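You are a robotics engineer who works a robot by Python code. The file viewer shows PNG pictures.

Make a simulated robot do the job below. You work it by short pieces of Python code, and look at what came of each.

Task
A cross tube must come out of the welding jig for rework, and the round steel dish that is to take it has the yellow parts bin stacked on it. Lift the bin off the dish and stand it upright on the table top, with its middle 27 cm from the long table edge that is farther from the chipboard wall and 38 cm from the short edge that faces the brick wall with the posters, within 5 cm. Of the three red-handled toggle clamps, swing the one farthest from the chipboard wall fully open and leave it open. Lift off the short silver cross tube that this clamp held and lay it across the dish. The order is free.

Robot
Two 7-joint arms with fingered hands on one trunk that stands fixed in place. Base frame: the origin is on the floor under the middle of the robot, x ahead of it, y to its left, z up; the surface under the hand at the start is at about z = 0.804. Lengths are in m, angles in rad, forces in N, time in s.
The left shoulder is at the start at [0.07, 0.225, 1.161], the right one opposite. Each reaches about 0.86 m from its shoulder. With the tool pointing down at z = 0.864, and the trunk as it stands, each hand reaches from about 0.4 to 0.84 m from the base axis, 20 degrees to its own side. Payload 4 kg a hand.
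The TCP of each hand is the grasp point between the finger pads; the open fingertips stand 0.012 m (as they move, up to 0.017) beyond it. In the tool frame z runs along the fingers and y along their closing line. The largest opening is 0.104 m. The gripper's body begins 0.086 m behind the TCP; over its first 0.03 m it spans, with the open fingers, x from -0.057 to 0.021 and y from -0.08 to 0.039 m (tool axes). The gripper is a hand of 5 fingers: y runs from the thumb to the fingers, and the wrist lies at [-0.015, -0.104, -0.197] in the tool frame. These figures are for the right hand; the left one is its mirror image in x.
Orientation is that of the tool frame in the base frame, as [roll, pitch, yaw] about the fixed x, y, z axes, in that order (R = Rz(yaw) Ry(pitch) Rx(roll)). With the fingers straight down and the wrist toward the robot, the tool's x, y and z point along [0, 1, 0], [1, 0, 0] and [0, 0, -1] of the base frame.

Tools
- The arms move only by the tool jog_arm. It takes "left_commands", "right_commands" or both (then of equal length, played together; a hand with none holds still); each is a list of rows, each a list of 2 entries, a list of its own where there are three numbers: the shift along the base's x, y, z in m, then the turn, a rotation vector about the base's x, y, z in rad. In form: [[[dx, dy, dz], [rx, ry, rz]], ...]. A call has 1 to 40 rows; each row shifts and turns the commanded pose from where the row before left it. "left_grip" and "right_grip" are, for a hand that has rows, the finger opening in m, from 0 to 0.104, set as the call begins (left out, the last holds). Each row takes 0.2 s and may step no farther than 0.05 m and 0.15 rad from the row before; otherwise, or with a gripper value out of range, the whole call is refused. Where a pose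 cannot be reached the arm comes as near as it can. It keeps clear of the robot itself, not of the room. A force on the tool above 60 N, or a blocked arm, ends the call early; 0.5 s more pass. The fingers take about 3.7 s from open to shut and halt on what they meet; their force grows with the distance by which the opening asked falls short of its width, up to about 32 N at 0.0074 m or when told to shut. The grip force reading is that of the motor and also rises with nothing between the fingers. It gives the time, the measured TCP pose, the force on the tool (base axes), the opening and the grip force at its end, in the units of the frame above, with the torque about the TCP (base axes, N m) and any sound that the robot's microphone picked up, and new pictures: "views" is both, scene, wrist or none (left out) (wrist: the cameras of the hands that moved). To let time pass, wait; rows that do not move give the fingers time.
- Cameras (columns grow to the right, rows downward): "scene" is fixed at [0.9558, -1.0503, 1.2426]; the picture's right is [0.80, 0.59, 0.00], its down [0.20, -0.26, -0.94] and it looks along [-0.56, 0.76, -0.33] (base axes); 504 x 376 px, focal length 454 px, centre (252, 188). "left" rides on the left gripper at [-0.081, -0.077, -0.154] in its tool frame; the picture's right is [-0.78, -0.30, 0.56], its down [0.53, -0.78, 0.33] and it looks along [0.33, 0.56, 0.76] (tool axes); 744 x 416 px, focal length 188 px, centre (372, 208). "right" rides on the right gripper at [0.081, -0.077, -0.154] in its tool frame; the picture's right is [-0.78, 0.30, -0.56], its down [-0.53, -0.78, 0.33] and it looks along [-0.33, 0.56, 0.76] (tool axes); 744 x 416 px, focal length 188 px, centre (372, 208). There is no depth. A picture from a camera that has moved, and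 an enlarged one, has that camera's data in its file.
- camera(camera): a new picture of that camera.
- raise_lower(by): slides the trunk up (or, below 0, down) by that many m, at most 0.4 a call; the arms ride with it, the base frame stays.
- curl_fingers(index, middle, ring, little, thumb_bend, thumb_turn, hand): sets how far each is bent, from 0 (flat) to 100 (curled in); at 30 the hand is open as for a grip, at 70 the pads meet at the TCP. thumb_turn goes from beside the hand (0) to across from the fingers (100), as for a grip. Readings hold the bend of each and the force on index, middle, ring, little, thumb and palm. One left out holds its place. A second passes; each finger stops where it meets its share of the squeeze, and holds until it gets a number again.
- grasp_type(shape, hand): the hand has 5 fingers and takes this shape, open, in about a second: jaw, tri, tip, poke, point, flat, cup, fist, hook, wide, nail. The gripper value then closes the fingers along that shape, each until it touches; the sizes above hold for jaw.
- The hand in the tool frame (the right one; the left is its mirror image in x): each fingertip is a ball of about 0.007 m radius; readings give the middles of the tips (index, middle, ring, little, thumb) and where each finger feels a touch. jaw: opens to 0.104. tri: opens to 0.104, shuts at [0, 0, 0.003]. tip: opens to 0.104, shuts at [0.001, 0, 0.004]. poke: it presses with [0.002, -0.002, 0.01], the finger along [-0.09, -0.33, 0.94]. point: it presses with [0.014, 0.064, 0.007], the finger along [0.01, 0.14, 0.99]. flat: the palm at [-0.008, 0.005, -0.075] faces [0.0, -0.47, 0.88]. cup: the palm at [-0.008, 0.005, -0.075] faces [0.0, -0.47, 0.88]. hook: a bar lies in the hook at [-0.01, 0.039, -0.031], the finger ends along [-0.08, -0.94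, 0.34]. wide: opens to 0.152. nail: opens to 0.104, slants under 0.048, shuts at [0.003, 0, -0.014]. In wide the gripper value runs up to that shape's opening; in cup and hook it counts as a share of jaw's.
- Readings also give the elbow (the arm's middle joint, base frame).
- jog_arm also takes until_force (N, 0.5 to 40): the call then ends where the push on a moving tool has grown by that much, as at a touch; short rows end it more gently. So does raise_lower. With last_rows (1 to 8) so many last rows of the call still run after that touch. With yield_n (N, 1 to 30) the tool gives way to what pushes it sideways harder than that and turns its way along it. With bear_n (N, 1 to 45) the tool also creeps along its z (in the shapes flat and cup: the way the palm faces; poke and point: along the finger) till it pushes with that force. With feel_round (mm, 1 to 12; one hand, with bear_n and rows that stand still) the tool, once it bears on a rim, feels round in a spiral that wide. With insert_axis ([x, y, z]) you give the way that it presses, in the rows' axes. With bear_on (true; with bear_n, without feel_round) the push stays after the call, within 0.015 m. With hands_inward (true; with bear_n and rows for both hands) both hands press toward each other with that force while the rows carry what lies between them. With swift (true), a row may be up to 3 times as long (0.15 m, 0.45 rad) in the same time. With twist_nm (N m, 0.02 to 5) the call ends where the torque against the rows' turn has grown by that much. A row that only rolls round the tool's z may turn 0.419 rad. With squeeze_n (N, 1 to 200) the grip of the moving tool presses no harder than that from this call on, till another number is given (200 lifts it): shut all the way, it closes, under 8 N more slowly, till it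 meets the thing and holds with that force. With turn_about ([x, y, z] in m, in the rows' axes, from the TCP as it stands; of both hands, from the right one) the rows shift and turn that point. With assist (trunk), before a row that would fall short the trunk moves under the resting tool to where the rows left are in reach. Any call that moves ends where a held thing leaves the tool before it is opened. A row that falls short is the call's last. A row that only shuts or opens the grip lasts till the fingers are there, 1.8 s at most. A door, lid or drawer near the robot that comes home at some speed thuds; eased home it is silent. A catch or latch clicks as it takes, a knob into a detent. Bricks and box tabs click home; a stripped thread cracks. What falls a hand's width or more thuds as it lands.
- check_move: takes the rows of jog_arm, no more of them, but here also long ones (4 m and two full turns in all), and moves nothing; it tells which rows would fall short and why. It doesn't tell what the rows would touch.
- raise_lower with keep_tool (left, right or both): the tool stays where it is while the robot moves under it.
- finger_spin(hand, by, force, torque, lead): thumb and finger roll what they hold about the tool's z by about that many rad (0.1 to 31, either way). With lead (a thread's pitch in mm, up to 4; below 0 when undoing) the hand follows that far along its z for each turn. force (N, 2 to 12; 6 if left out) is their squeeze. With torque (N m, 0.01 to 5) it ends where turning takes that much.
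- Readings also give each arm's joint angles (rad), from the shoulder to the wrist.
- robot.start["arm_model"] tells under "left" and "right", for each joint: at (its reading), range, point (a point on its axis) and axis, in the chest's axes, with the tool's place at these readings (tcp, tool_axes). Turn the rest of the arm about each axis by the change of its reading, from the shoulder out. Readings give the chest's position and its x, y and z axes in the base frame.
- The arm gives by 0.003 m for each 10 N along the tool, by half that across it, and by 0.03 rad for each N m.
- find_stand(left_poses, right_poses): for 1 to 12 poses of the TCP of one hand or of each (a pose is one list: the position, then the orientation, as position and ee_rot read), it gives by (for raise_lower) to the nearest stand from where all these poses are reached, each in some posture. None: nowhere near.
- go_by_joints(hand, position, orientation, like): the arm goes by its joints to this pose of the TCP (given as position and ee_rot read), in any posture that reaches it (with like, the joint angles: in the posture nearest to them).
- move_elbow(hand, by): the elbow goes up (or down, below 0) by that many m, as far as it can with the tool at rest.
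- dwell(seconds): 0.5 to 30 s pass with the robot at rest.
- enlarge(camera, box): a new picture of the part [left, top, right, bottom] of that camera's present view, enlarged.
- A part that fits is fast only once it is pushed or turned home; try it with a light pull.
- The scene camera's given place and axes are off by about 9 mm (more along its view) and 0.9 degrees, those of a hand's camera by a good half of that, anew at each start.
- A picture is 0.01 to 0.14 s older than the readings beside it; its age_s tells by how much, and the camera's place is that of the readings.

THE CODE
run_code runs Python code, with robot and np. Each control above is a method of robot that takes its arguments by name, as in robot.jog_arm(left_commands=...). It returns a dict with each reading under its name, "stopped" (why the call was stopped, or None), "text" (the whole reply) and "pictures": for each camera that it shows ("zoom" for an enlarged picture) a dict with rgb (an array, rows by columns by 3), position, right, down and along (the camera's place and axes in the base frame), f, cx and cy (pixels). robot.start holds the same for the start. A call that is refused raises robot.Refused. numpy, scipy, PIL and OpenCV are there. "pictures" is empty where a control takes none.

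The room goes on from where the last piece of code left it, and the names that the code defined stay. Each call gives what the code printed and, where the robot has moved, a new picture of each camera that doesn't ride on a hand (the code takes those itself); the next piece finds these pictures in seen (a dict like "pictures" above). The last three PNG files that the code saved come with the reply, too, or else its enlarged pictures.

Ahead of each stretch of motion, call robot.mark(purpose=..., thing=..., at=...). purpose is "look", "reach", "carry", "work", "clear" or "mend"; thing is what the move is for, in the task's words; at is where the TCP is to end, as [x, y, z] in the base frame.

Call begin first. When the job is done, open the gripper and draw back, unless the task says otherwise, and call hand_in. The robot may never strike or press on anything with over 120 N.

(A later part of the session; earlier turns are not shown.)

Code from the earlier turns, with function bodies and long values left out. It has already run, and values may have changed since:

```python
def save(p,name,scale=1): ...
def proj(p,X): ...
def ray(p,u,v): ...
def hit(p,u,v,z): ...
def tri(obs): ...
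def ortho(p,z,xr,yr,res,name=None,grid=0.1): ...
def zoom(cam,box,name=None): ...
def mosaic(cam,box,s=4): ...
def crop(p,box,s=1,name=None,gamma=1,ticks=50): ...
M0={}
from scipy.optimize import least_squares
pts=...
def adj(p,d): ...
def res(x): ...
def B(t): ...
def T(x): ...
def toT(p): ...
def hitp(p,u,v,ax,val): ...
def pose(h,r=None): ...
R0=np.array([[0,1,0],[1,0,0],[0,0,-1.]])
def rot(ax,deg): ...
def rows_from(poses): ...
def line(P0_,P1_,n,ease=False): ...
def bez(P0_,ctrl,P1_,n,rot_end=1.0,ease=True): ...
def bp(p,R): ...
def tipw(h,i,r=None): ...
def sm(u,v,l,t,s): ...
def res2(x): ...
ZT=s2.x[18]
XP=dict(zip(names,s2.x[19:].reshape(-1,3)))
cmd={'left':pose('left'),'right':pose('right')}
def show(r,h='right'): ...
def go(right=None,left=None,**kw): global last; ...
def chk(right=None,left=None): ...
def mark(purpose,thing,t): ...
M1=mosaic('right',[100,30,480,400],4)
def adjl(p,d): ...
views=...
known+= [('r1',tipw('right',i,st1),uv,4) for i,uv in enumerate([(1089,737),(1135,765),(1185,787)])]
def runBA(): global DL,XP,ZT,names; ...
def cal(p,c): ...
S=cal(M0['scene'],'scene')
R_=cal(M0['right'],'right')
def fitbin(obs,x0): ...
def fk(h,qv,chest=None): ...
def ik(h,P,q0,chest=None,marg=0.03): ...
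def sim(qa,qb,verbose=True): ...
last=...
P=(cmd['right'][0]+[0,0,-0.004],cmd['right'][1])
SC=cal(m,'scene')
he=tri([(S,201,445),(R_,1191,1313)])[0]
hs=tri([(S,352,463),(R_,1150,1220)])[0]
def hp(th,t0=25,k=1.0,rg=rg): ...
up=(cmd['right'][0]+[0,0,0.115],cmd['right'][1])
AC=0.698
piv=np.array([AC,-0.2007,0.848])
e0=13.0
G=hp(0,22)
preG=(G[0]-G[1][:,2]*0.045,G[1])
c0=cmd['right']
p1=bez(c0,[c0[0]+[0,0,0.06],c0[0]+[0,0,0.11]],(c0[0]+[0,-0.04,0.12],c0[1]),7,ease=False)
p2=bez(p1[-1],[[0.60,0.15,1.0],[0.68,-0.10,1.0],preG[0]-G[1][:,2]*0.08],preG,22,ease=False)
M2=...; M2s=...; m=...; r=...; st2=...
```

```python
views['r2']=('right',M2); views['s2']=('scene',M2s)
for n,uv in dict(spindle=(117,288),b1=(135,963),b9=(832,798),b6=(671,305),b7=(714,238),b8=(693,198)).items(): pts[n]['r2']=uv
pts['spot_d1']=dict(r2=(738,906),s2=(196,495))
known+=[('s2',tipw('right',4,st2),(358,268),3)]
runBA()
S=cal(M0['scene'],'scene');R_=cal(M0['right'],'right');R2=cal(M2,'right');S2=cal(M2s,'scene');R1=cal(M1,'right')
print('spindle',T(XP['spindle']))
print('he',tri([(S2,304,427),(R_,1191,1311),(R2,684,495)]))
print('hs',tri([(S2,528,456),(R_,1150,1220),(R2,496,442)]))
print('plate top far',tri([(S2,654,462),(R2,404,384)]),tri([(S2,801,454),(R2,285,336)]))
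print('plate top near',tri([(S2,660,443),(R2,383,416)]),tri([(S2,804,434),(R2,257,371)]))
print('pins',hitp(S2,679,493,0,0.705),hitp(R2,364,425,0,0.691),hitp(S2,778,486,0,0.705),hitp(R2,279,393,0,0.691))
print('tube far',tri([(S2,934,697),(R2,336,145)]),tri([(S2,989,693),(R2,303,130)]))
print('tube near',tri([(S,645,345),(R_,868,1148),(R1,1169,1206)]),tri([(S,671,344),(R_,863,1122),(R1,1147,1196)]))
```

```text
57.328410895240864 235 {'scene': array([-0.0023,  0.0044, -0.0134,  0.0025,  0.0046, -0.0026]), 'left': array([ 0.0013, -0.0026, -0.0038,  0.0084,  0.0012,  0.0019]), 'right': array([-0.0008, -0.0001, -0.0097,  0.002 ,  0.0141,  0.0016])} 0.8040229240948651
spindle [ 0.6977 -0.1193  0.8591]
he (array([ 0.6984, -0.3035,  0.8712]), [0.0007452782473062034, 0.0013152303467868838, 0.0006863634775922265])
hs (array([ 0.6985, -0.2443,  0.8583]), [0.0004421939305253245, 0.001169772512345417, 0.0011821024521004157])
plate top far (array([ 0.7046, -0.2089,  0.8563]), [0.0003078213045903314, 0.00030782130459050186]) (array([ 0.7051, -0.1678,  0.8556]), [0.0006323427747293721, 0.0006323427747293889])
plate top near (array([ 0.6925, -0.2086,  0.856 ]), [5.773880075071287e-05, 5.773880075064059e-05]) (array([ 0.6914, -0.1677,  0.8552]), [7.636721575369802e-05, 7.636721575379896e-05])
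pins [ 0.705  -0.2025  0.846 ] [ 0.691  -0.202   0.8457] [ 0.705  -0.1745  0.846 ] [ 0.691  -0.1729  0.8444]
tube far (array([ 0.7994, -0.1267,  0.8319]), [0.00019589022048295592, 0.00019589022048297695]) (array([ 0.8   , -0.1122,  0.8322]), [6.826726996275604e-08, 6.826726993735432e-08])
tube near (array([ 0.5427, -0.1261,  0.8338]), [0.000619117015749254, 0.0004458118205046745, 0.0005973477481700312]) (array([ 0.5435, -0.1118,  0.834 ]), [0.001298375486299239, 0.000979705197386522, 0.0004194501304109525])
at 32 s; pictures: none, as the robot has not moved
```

```python
piv=np.array([0.6984,-0.202,0.846]); e0=14.5
G=hp(0,20)
pth=line(cmd['right'],G,5,ease=True)
if chk(pth+[hp(t,20) for t in range(5,95,5)]):
    r=go(pth,right_grip=0.034)
    if not r['stopped']:
        r=go([G],right_grip=0.0,squeeze_n=22,views='wrist')
        print(r['right_fingertips'])
        m=mosaic('right',[200,130,480,380],3); save(m,'a.png')
        m=mosaic('scene',[0,190,168,315],3); save(m,'b.png',2)
```

```text
every row is in reach
t 33.4 stopped None | posT [ 0.6975 -0.2755  0.8642] rotT(vs R0) [19.5  0.3  0.1]
 F [ 0.2 -0.5  0.4] Tq [0.014 0.028 0.   ] w 0.0327 gf 0.1 ff [0.1, 0.0, 0.0, 0.0, 0.0, 0.0] bend [57.0, 57.0, 57.0, 57.0, 58.0, 100.0]
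 q [1.21, 2.042, -1.794, 1.611, 2.011, -0.326, 0.173] elbowT [ 0.3346 -0.4131  1.2031] {"right joints allow a turn about the tool's z of": [0.0, -1.396]}
t 35.1 stopped None | posT [ 0.6976 -0.2756  0.864 ] rotT(vs R0) [19.5  0.5  0.1]
 F [-2.2 -0.5  0. ] Tq [ 0.021 -0.035 -0.01 ] w 0.01 gf 22.0 ff [11.4, 6.4, 0.1, 0.0, 19.5, 0.0] bend [66.0, 66.0, 70.0, 70.0, 65.0, 100.0]
 q [1.21, 2.042, -1.796, 1.613, 2.011, -0.325, 0.173] elbowT [ 0.3346 -0.4131  1.2031] {'left_mean force': [0.05, -0.08, -0.02], 'right_mean force': [-0.22, -0.08, 0.09], 'right_touch': [[0.0059, 0.0079, 0.0037], [-0.0095, 0.0074, 0.0022], None, None, [0.0003, -0.0072, 0.0015]], "right joints allow a turn about the tool's z of": [0.0, -1.396]}
[[0.0063, 0.0118, 0.0042], [-0.0102, 0.0124, 0.004], [-0.0276, 0.0064, 0.0011], [-0.0425, 0.0076, -0.0118], [-0.0002, -0.0125, 0.0028]]
at 35 s; pictures: scene, a.png, b.png
```

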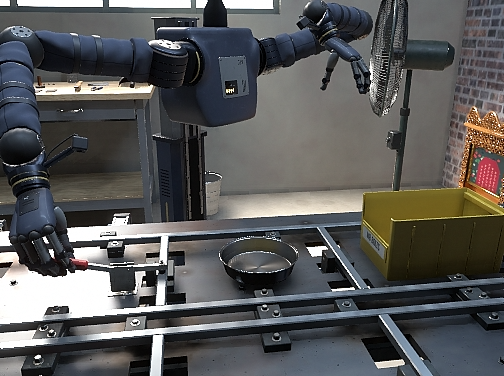

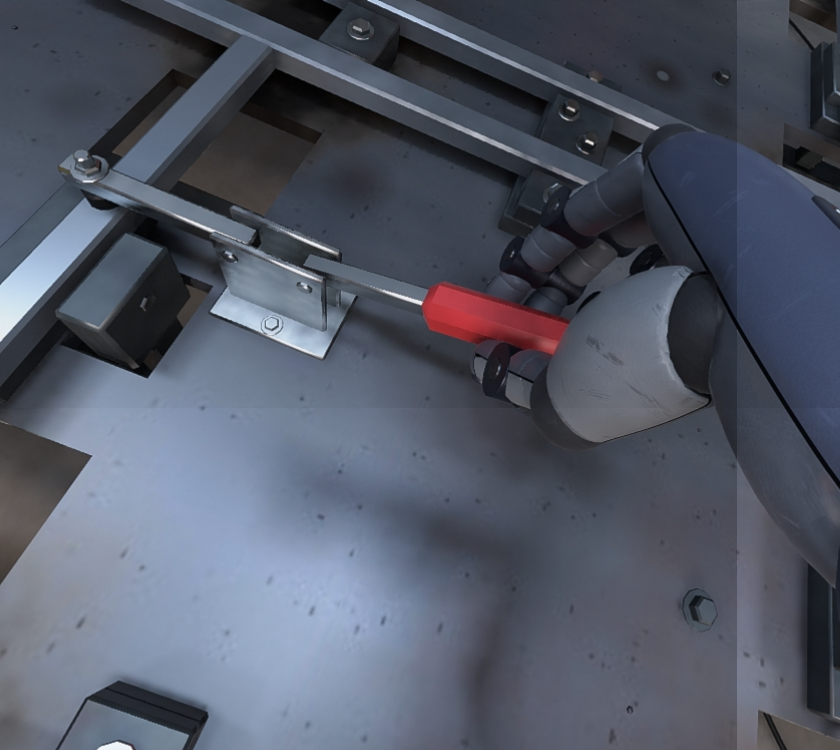

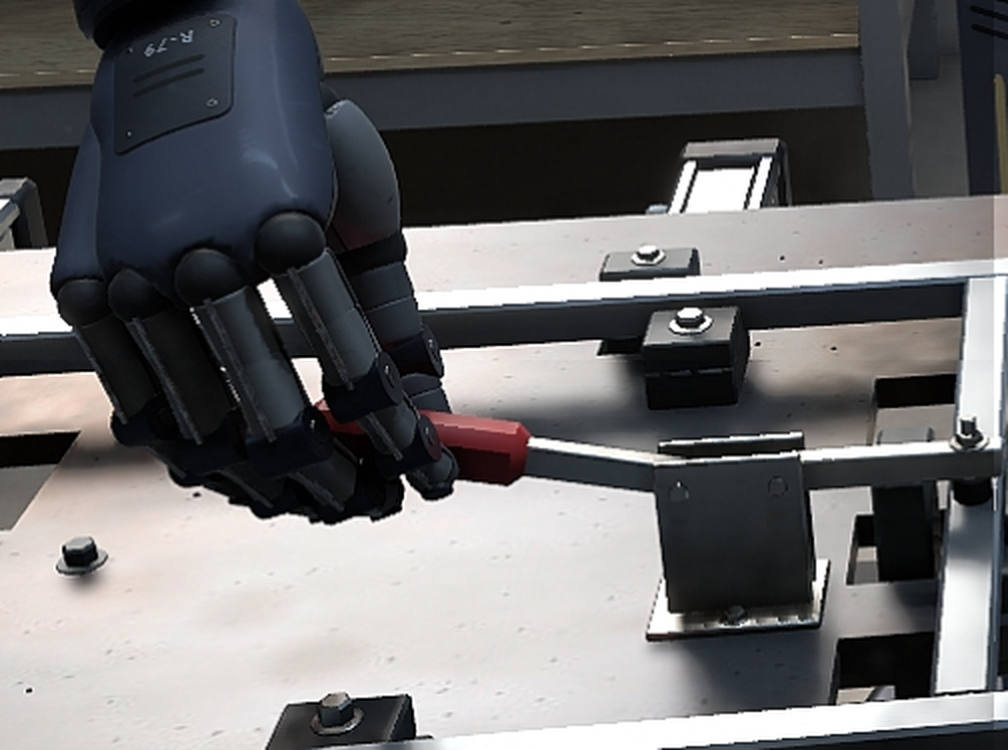

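```python
mark('work','red-handled toggle clamp',hp(65,20)[0])
r=go([hp(t,20) for t in np.arange(3,43,3)],until_force=25,views='wrist')
print(r['right_fingertips'])
m=mosaic('right',[200,130,480,380],3); save(m,'a.png')
m=mosaic('scene',[30,190,198,315],6); save(m,'b.png'); S3=cal(m,'scene')
```

```text
t 38.3 stopped None | posT [ 0.6984 -0.2427  0.9094] rotT(vs R0) [-22.5  -0.1  -0.3]
 F [-0.6 -0.6 -1.7] Tq [0.014 0.    0.02 ] w 0.0086 gf 21.9 ff [11.6, 6.4, 0.8, 0.0, 19.3, 0.0] bend [66.0, 66.0, 71.0, 70.0, 65.0, 100.0]
 q [0.609, 1.934, -1.094, 1.936, 0.845, -1.025, 1.162] elbowT [ 0.4002 -0.3659  1.2497] {'right_touch': [[0.0066, 0.008, 0.0036], [-0.0093, 0.0077, 0.0008], [-0.0251, 0.0077, -0.0102], None, [0.0001, -0.0067, 0.0016]], "right joints allow a turn about the tool's z of": [1.222, -2.443]}
[[0.0063, 0.0118, 0.0042], [-0.0102, 0.0124, 0.004], [-0.0271, 0.0054, -0.0014], [-0.0425, 0.0076, -0.0118], [-0.0002, -0.0125, 0.0028]]
at 38 s; pictures: scene, a.png, b.png
```

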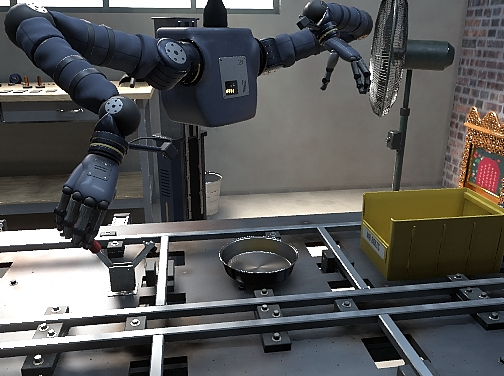

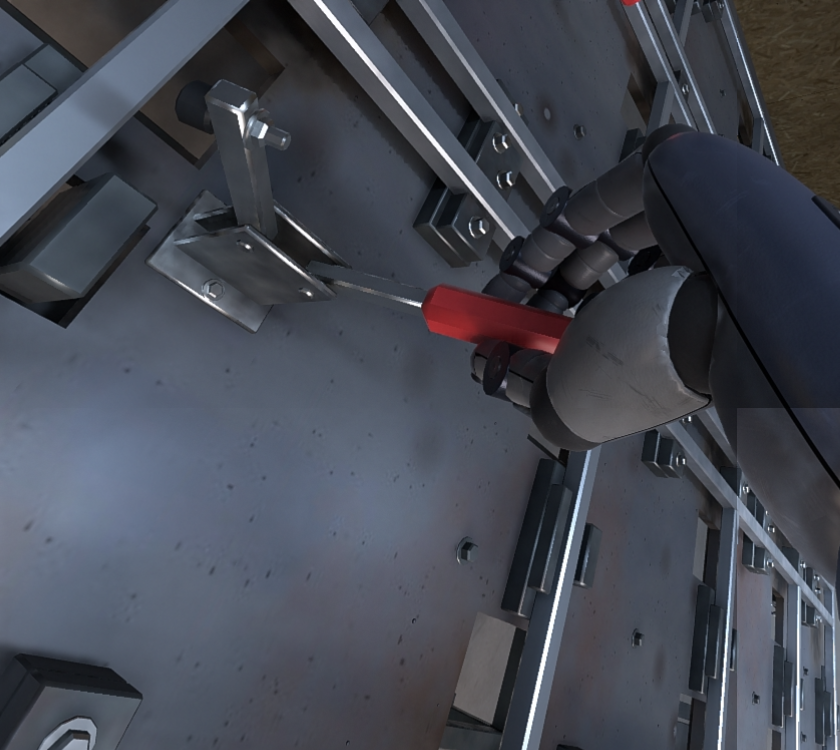

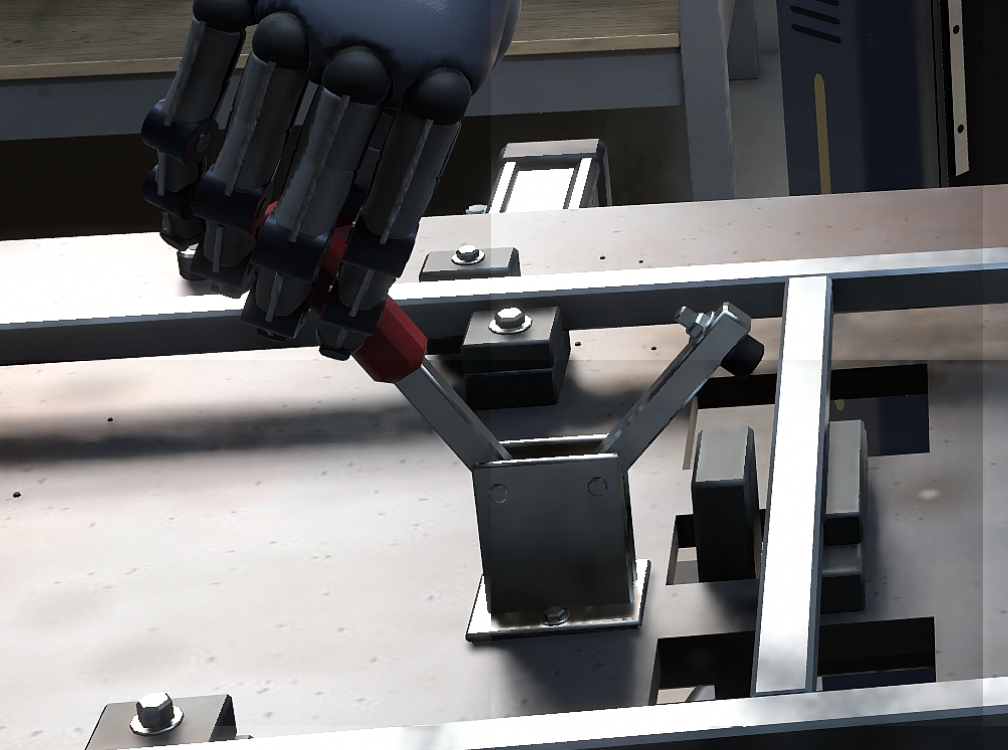

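```python
pth=[hp(t,20) for t in list(np.arange(45,64,3))+list(np.arange(65,88,2))]
if chk(pth):
    r=go(pth,until_force=6,views='wrist')
    m=mosaic('right',[200,130,480,380],3); save(m,'a.png')
    m=mosaic('scene',[30,190,198,315],6); save(m,'b.png'); S3=cal(m,'scene')
    p,R=pose('right'); d=p+R[:,2]*0.002-piv; print('theta',np.degrees(np.arctan2(d[2],-d[1]))-e0)
```

```text
every row is in reach
t 40.3 stopped stopped in row 7 (right hand): the force on the tool changed by as much as was asked; the commanded pose now lies on the row's line, as far along as the tool got | posT [ 0.698  -0.2258  0.9184] rotT(vs R0) [-39.7  -0.   -0.4]
 F [ 1.3 -2.3 -2.2] Tq [ 0.071  0.    -0.05 ] w 0.0086 gf 21.6 ff [13.0, 7.1, 2.2, 0.0, 18.5, 0.0] bend [66.0, 66.0, 71.0, 70.0, 65.0, 100.0]
 q [0.538, 1.735, -0.916, 1.95, 0.674, -1.473, 1.058] elbowT [ 0.4346 -0.348   1.2032] {'right_touch': [[0.0071, 0.0081, 0.0042], [-0.0091, 0.008, 0.0017], [-0.0253, 0.0074, -0.0087], None, [0.0003, -0.0076, 0.0023]], "right joints allow a turn about the tool's z of": [0.698, -2.269], 'stopped in row 7 (right hand)': "the force on the tool changed by as much as was asked; the commanded pose now lies on the row's line, as far along as the tool got"}
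theta 56.026173509720536
at 40 s; pictures: scene, a.png, b.png
```

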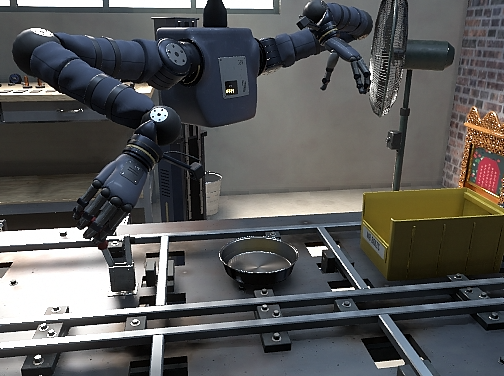

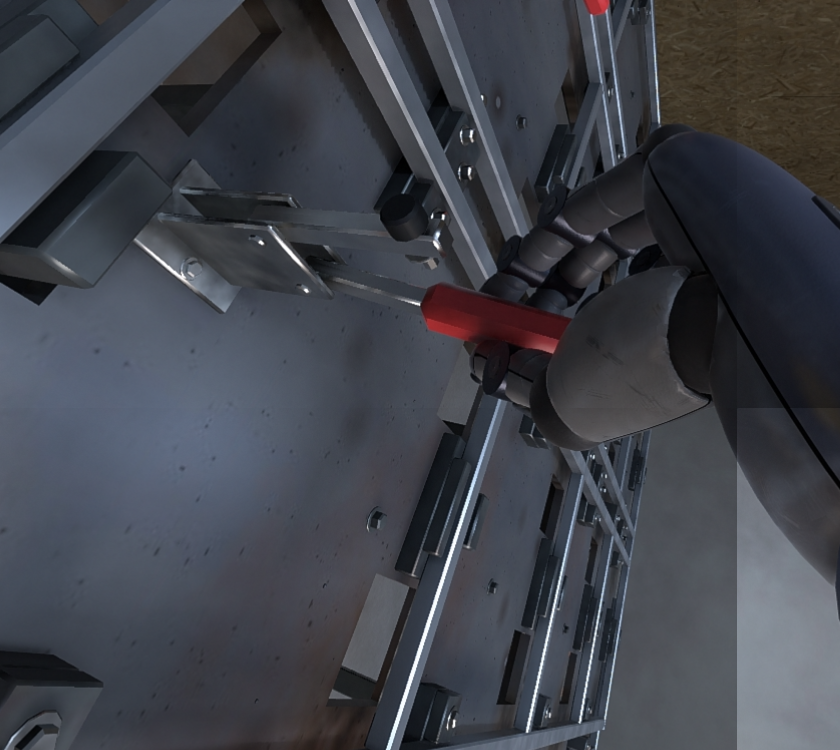

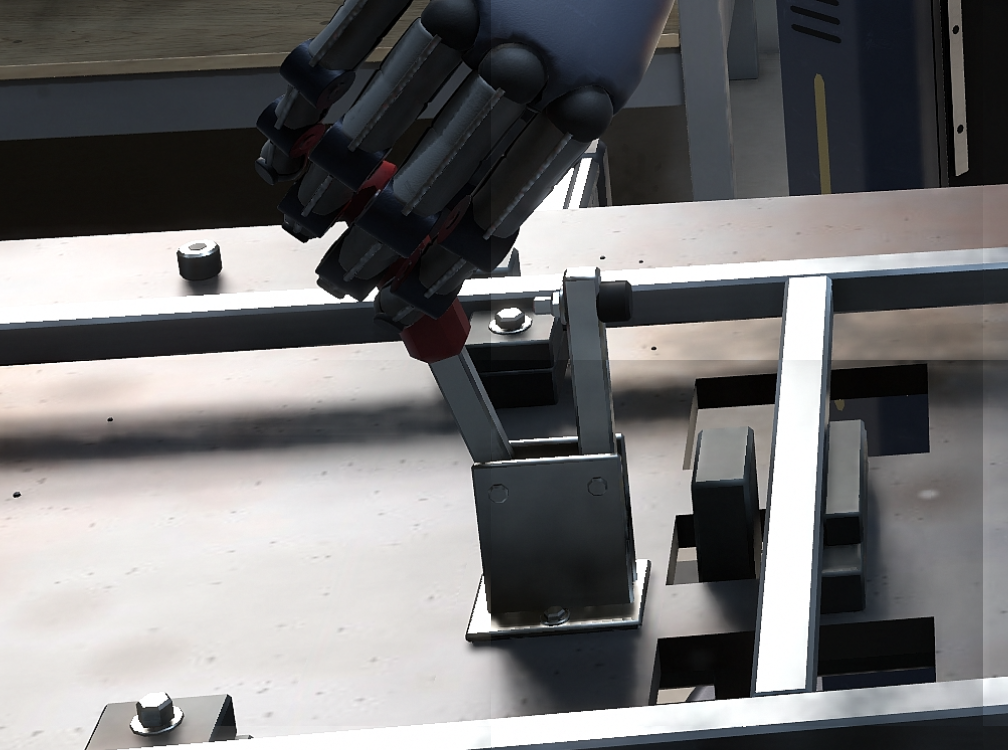

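```python
def ang(cam,u0,u1,a_):
    d=hitp(cam,*u1,0,a_)-hitp(cam,*u0,0,a_); return np.degrees(np.arctan2(d[2],d[1]))
print('arm now',ang(S3,(580,452),(565,282),0.7015),ang(S3,(612,450),(596,282),0.7015),'arm closed',ang(S2,(808,490),(940,481),0.7015))
print('handle now',ang(S3,(473,461),(428,364),0.70),'closed',ang(S2,(654,493),(530,474),0.70))
m=mosaic('scene',[205,220,315,300],6); save(m,'a.png'); SD=cal(m,'scene')
m=mosaic('right',[0,0,330,330],3); save(m,'b.png'); R3=cal(m,'right')
ortho(R3,0.833,(0.5,0.85),(-0.25,0.17),0.0004,'c.png',0.02)
```

```text
arm now 89.58121244902061 90.13994005826777 arm closed -0.15283257263239236
handle now 106.37036684960184 closed 165.1312959773276
at 40 s; pictures: a.png, b.png, c.png
```

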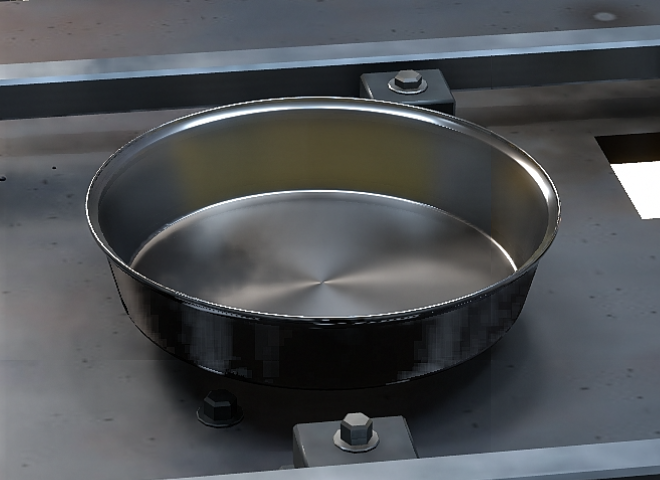

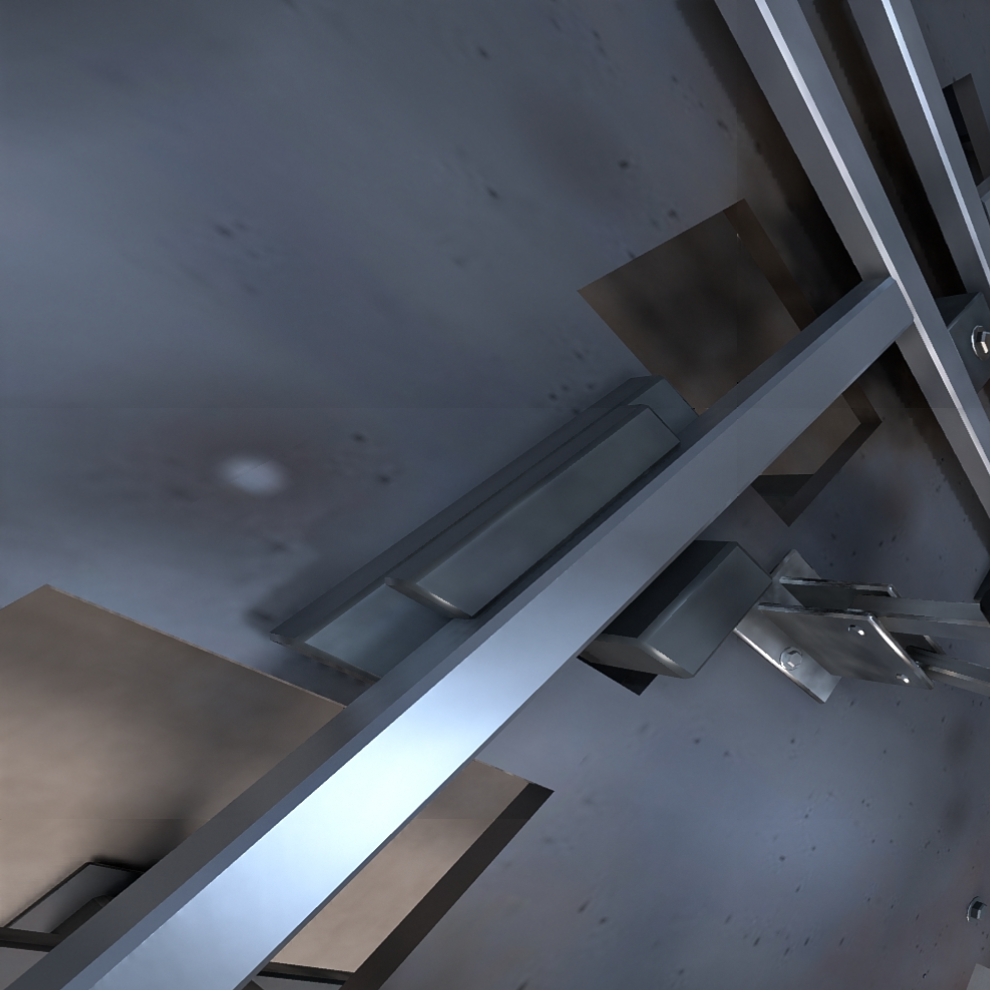

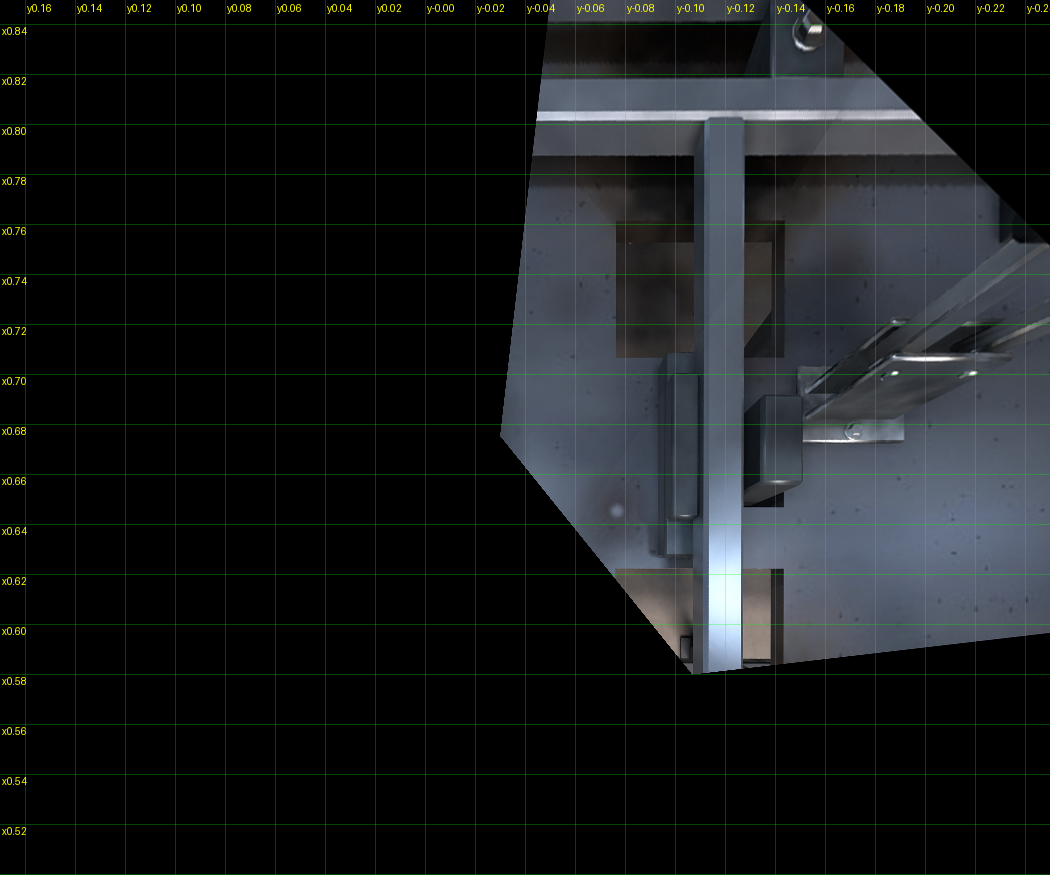

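```python
print('block top',tri([(S3,859,515),(R3,649,407)]),tri([(S3,862,421),(R3,412,583)]))
rim=[(86,205),(103,163),(160,123),(240,102),(320,97),(400,104),(480,128),(540,168),(561,212),(540,258),(480,296),(400,318),(320,323),(240,315),(160,292),(105,253)]
for z in (0.846,0.849):
    Pp=np.array([hit(SD,*uv,z)[:2] for uv in rim]); s_=least_squares(lambda x:np.linalg.norm(Pp-x[:2],axis=1)-x[2],[0.67,0.06,0.07]); print(z,s_.x,np.abs(s_.fun).max())
print('dish floor centre',hit(SD,322,283,0.807))
c0=cmd['right']
Rt=rot('y',-10)@rot('z',90)@R0; print(Rt)
Gt=(np.array([0.618,-0.1195,0.8290]),Rt); preT=(Gt[0]-Rt[:,2]*0.05,Rt)
out=(c0[0]+np.array([0,0.02,0.055]),c0[1])
p1=line(c0,out,4)
p2=bez(out,[out[0]+[-0.01,0.025,0.03],[0.595,-0.12,1.0],preT[0]-Rt[:,2]*0.06],preT,20,rot_end=0.8,ease=False)
print(max(np.linalg.norm(x[1]) for x in rows_from([c0]+p1+p2)))
chk(p1+p2+[Gt,(Gt[0]+[0,0,0.06],Rt),(Gt[0]+[0,0.18,0.06],Rt),(Gt[0]+[0,0.18,0.03],Rt),(Gt[0]+[-0.05,0.15,0.2],Rt)])
# clearance of the hand from the open clamp along the way
hand=[([0.006,0.03,0.003],.008),([-0.011,0.03,0.003],.008),([-0.028,0.03,0],.008),([-0.043,0.03,-0.015],.008),([0,-0.03,0.002],.008),([0,-0.04,-0.02],.01),([0,-0.04,-0.045],.012),([0,-0.035,-0.07],.016)]+[([x,0.045,-0.03],.01) for x in(0.01,-0.01,-0.03,-0.048)]+[([x,y,z],.014) for x in (0.008,-0.018,-0.044) for y,z in((0.025,-0.078),(0,-0.092),(-0.03,-0.108))]+[([-0.015,-0.065,-0.14],.036),([-0.015,-0.104,-0.197],.045),([0.081,-0.077,-0.154],.03)]
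e=np.radians(74.5)
obst=[(piv+r_*np.array([0,-np.cos(e),np.sin(e)]),0.009) for r_ in np.arange(0.045,0.098,0.005)]+[(np.array([0.698,b_,z]),0.007) for b_,z in((-0.174,0.87),(-0.174,0.885),(-0.174,0.9),(-0.163,0.9),(-0.183,0.9))]
def clear(P): return min(np.linalg.norm(P[0]+P[1]@np.array(h)-o)-rh-ro for h,rh in hand for o,ro in obst)
print(np.array([clear(P) for P in [c0]+p1+p2+[Gt]]).round(3))
```

```text
block top (array([ 0.703 , -0.1005,  0.8291]), [0.00010816657234040666, 0.00010816657234044973]) (array([ 0.6445, -0.1   ,  0.8295]), [7.339856920842725e-05, 7.339856920841736e-05])
0.846 [0.6717 0.0596 0.0758] 0.0017522987069684137
0.849 [0.6775 0.0586 0.0752] 0.0017390528603347805
dish floor centre [0.6546 0.063  0.807 ]
[[-0.9848  0.      0.1736]
 [ 0.      1.      0.    ]
 [-0.1736  0.     -0.9848]]
0.10274343367153375
every row is in reach
[0.013 0.013 0.015 0.022 0.031 0.037 0.043 0.049 0.055 0.062 0.068 0.073 0.076 0.078 0.08  0.081 0.081 0.082 0.084 0.085 0.081 0.079 0.078 0.075
 0.073 0.05 ]
at 40 s; pictures: scene
```

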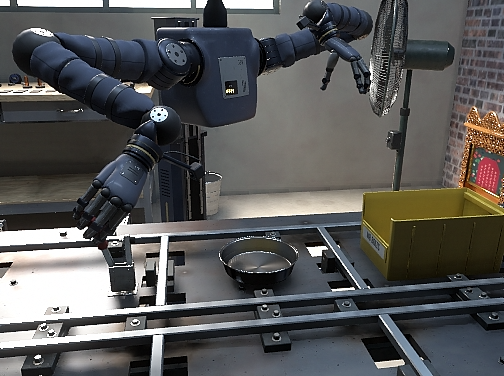

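```python
mark('clear','red-handled toggle clamp',out[0])
r=go([c0],right_grip=0.046)
if r['right_width']>0.04:
    r=go(p1)
    if not r['stopped']:
        mark('reach','short silver cross tube',Gt[0])
        r=go(p2,views='wrist')
        st4=last
        M4=mosaic('right',[180,100,500,400],3); save(M4,'a.png'); R4=cal(M4,'right')
        m=mosaic('scene',[60,190,228,315],6); save(m,'b.png'); S4=cal(m,'scene')
        ortho(R4,0.833,(0.5,0.85),(-0.3,0.1),0.0004,'c.png',0.02)
```

```text
t 41.7 stopped None | posT [ 0.6964 -0.2239  0.9197] rotT(vs R0) [-40.5  -0.1   0.1]
 F [-0.3 -1.  -0.5] Tq [ 0.    0.   -0.03] w 0.0447 gf 0.0 ff [0.0, 0.0, 0.0, 0.1, 0.0, 0.0] bend [52.0, 52.0, 53.0, 52.0, 53.0, 100.0]
 q [0.534, 1.728, -0.915, 1.953, 0.665, -1.484, 1.049] elbowT [ 0.4344 -0.347   1.197 ] {'left_mean force': [0.03, 0.1, -0.14], 'right_mean force': [-0.09, -1.15, -0.84], "right joints allow a turn about the tool's z of": [0.698, -2.269]}
t 42.8 stopped None | posT [ 0.6954 -0.2032  0.9755] rotT(vs R0) [-40.5   0.    0.1]
 F [0.4 0.7 0. ] Tq [ 0.035  0.007 -0.02 ] w 0.0449 gf 0.1 ff [0.1, 0.0, 0.0, 0.1, 0.0, 0.0] bend [52.0, 52.0, 53.0, 52.0, 53.0, 100.0]
 q [0.602, 1.719, -0.784, 1.981, 0.731, -1.625, 0.923] elbowT [ 0.4344 -0.347   1.197 ] {"right joints allow a turn about the tool's z of": [0.524, -1.92]}
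t 47.2 stopped None | posT [ 0.6099 -0.1191  0.8768] rotT(vs R0) [-8.4 -8.5 90.1]
 F [0.3 0.1 0.2] Tq [-0.     0.042 -0.02 ] w 0.0449 gf 0.1 ff [0.0, 0.0, 0.0, 0.0, 0.0, 0.1] bend [52.0, 52.0, 53.0, 52.0, 53.0, 100.0]
 q [1.101, 1.944, -1.548, 1.895, 2.231, -0.644, -1.33] elbowT [ 0.3673 -0.3958  1.2068] {"right joints allow a turn about the tool's z of": [0.524, -2.618]}
at 47 s; pictures: scene, a.png, b.png, c.png
```

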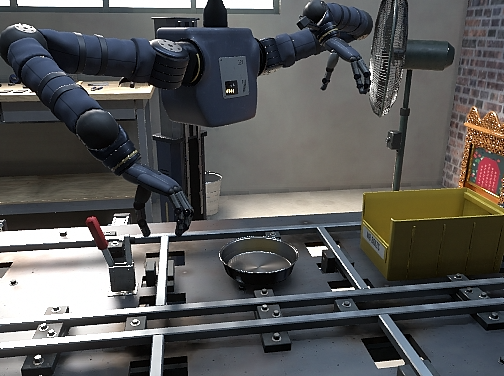

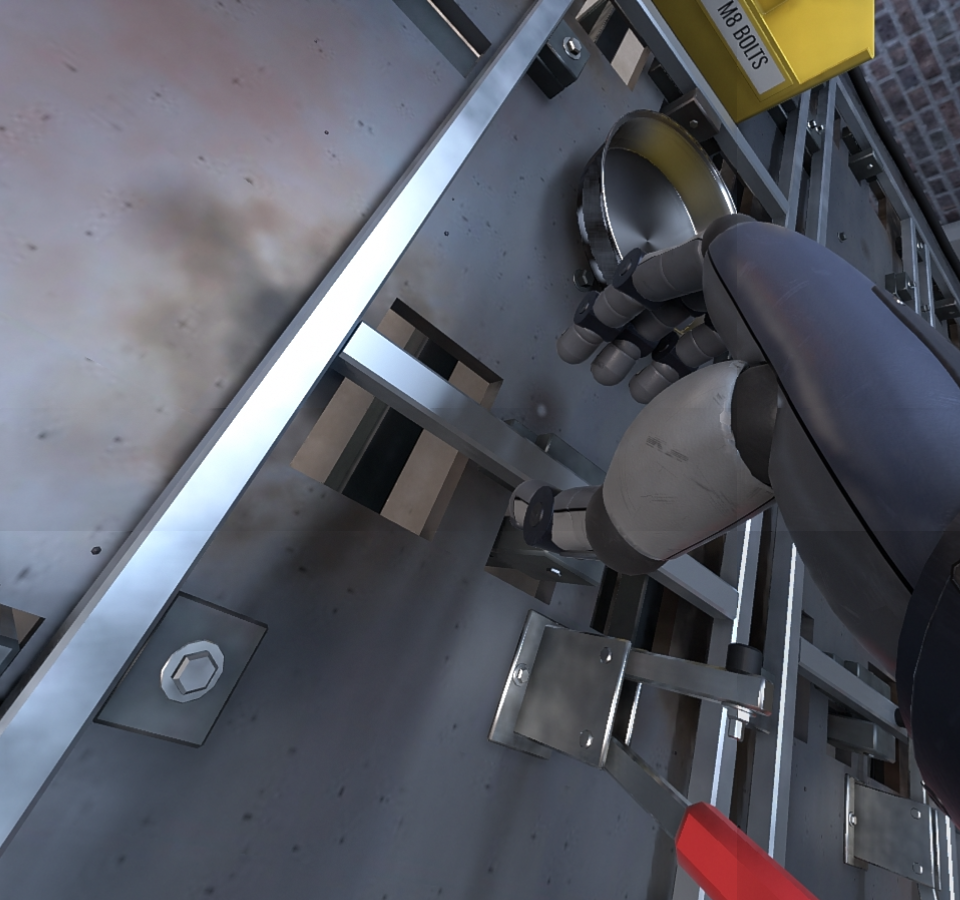

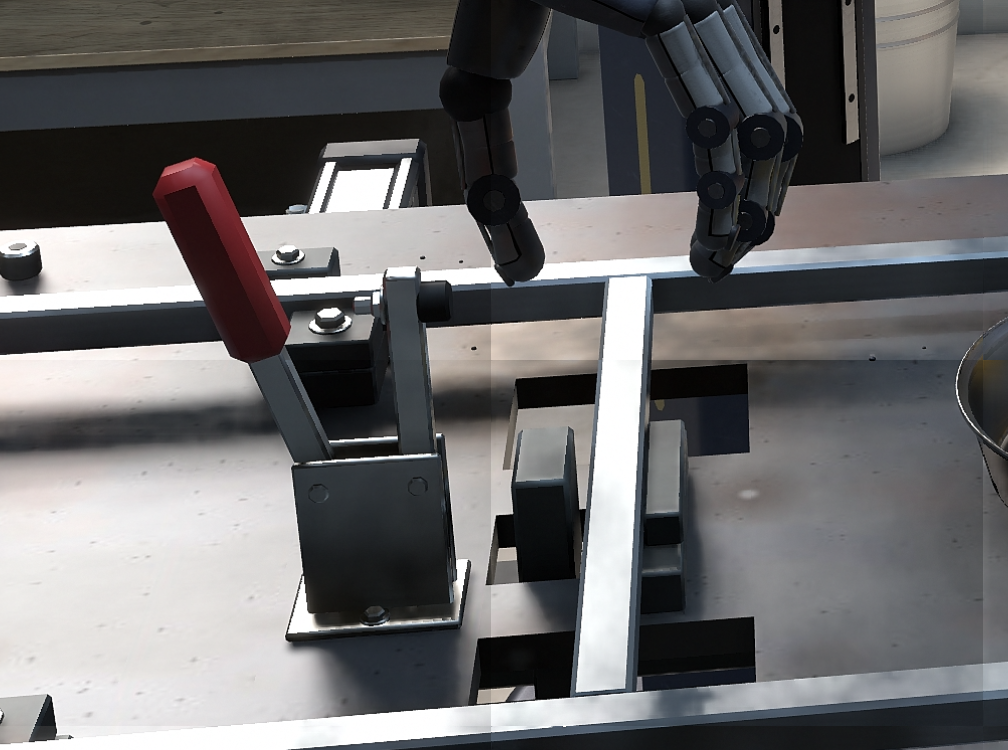

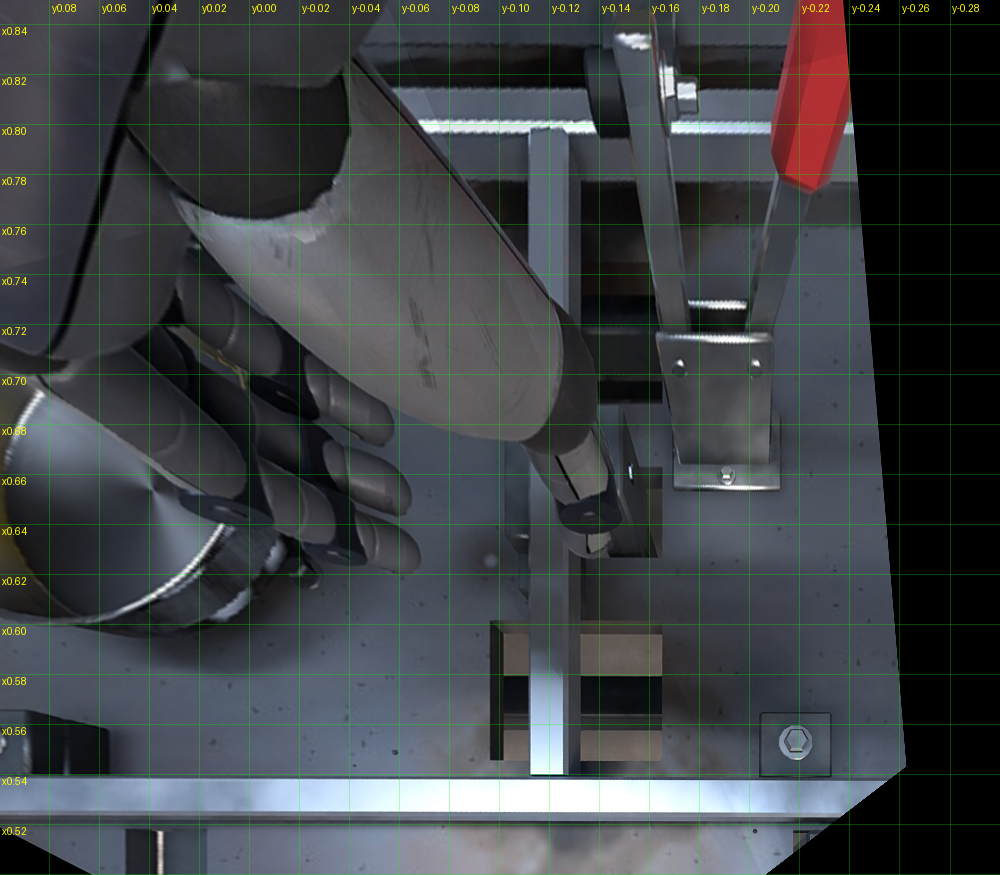

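```python
r=robot.grasp_type(shape='tri',hand='right'); last=r; show(r); print(r['right_fingertips'])
```

```text
t 48.1 stopped None | posT [ 0.6093 -0.1191  0.8773] rotT(vs R0) [-8.4 -8.5 90.1]
 F [-0.6  0.1 -0.6] Tq [ 0.028 -0.014  0.04 ] w 0.0981 gf 0.0 ff [0.1, 0.1, 0.0, 0.1, 0.0, 0.0] bend [32.0, 30.0, 92.0, 93.0, 33.0, 97.0]
 q [1.1, 1.946, -1.548, 1.897, 2.231, -0.644, -1.33] elbowT [ 0.3646 -0.3963  1.2093] {}
[[0.0078, 0.0549, 0.0045], [-0.0089, 0.0591, 0.0039], [-0.0252, -0.0067, -0.0499], [-0.0371, -0.0097, -0.0578], [-0.0006, -0.0587, 0.0025]]
at 48 s; pictures: scene
```

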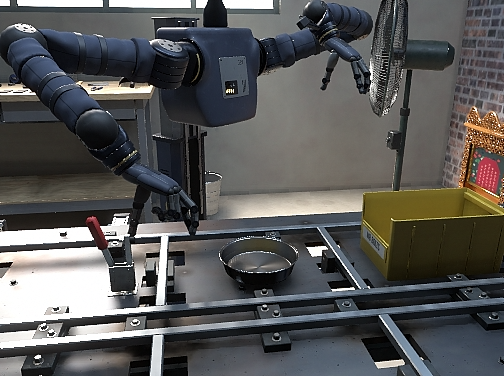

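```python
Rt=rot('y',-7)@rot('z',90)@R0
Gt=(np.array([0.620,-0.1192,0.8295]),Rt)
r=go(line(cmd['right'],Gt,10,ease=True),right_grip=0.03,squeeze_n=200,until_force=5)
if not r['stopped']:
    r=go([Gt],right_grip=0.0)
    print(r['right_fingertips'])
m=mosaic('right',[180,100,500,400],3); save(m,'a.png')
m=mosaic('scene',[110,200,236,310],6); save(m,'b.png')
```

```text
t 50.7 stopped None | posT [ 0.6195 -0.1173  0.8299] rotT(vs R0) [-6.3 -6.2 90.3]
 F [-0.1  0.2 -0.3] Tq [-0.007  0.035  0.02 ] w 0.0293 gf 0.0 ff [0.0, 0.0, 0.0, 0.0, 0.0, 0.0] bend [59.0, 58.0, 95.0, 96.0, 58.0, 100.0]
 q [1.11, 1.831, -1.66, 1.772, 2.314, -0.613, -1.433] elbowT [ 0.395  -0.3814  1.1882] {"right joints allow a turn about the tool's z of": [0.524, -2.618]}
t 52.4 stopped None | posT [ 0.6209 -0.1177  0.8287] rotT(vs R0) [-6.  -6.  90.1]
 F [ 0.1 -1.1  0.3] Tq [ 0.014  0.042 -0.01 ] w 0.005 gf 32.1 ff [18.9, 13.5, 0.0, 0.0, 32.5, 0.1] bend [67.0, 68.0, 99.0, 100.0, 65.0, 100.0]
 q [1.11, 1.829, -1.662, 1.765, 2.321, -0.62, -1.435] elbowT [ 0.397  -0.3817  1.1902] {'left_mean force': [0.05, -0.07, 0.01], 'right_mean force': [-0.02, -0.15, 0.22], 'right_touch': [[0.0096, 0.0068, 0.0052], [-0.0111, 0.006, 0.0041], None, None, [0.0001, -0.0098, 0.0032]], "right joints allow a turn about the tool's z of": [0.524, -2.618]}
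[[0.0092, 0.0101, 0.0043], [-0.0107, 0.0097, 0.0034], [-0.0248, -0.0068, -0.061], [-0.0361, -0.0073, -0.0674], [0.0004, -0.0144, 0.0026]]
at 52 s; pictures: scene, a.png, b.png
```

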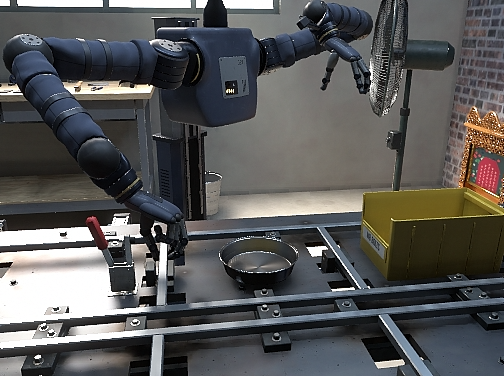

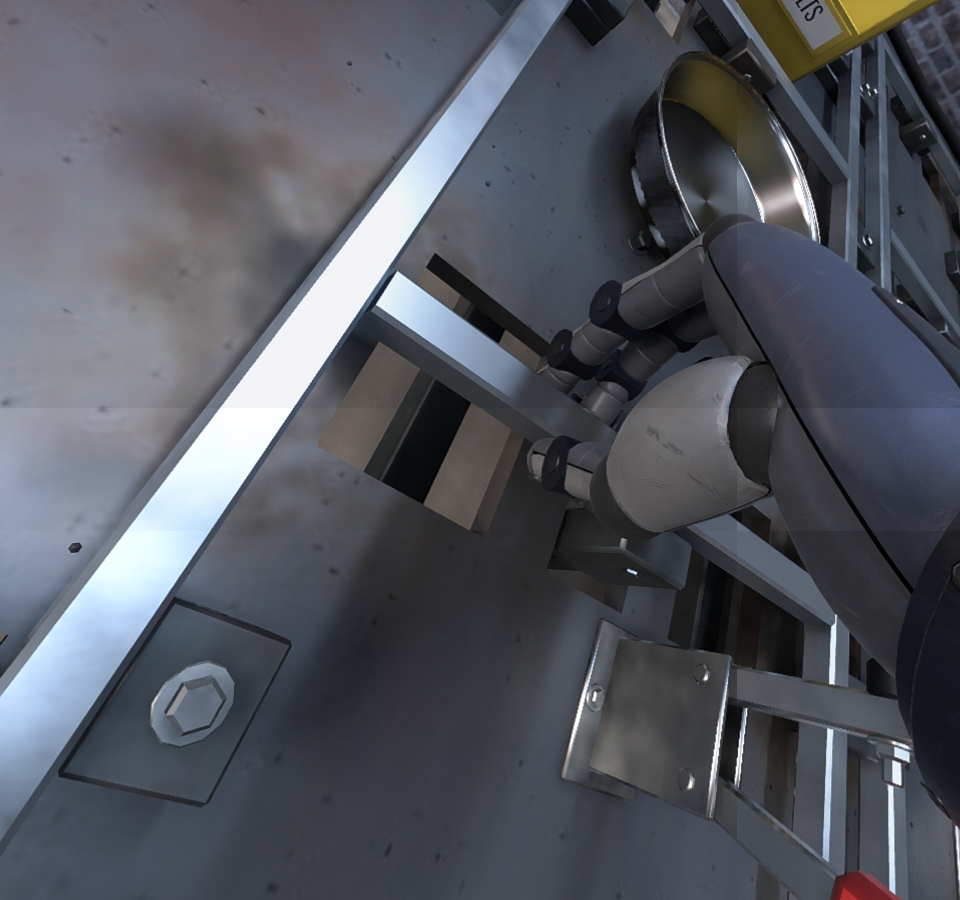

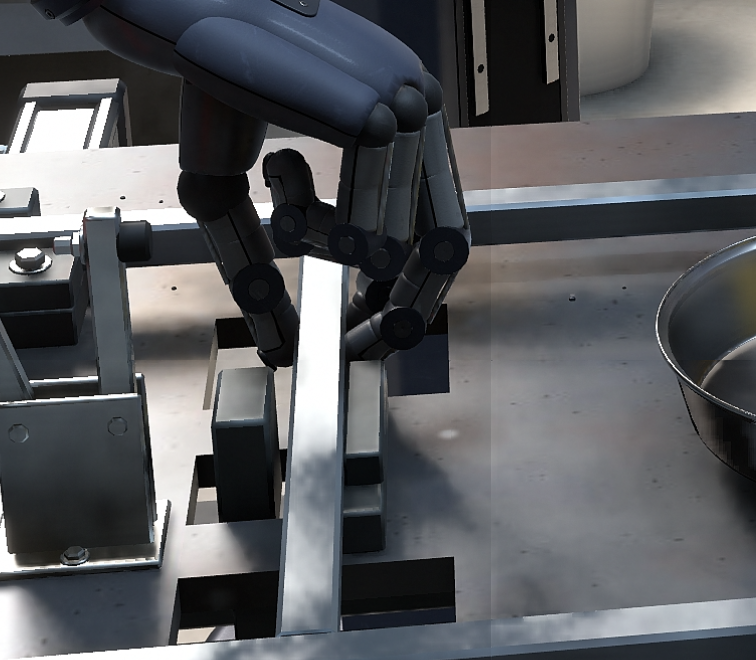

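```python
st5=last
mark('carry','short silver cross tube',[0.622,0.062,0.858])
r=go(line(cmd['right'],(Gt[0]+[0,0,0.04],Rt),8,ease=True),until_force=12)
m=mosaic('right',[180,100,500,400],3); save(m,'a.png'); R5=cal(m,'right')
m=mosaic('scene',[110,200,236,310],6); save(m,'b.png'); S5=cal(m,'scene')
```

```text
t 54.8 stopped None | posT [ 0.6198 -0.1182  0.8696] rotT(vs R0) [-6.  -5.8 90.3]
 F [-0.1  0.3 -0.7] Tq [0.014 0.057 0.   ] w 0.0046 gf 31.9 ff [17.6, 14.7, 0.1, 0.0, 32.5, 0.1] bend [67.0, 68.0, 100.0, 100.0, 65.0, 100.0]
 q [1.108, 1.887, -1.55, 1.808, 2.265, -0.71, -1.337] elbowT [ 0.3828 -0.3861  1.1992] {'right_touch': [[0.0084, 0.0063, 0.0052], [-0.0093, 0.0059, 0.0038], None, None, [0.0003, -0.01, 0.0033]], "right joints allow a turn about the tool's z of": [0.524, -2.443]}
at 55 s; pictures: scene, a.png, b.png
```

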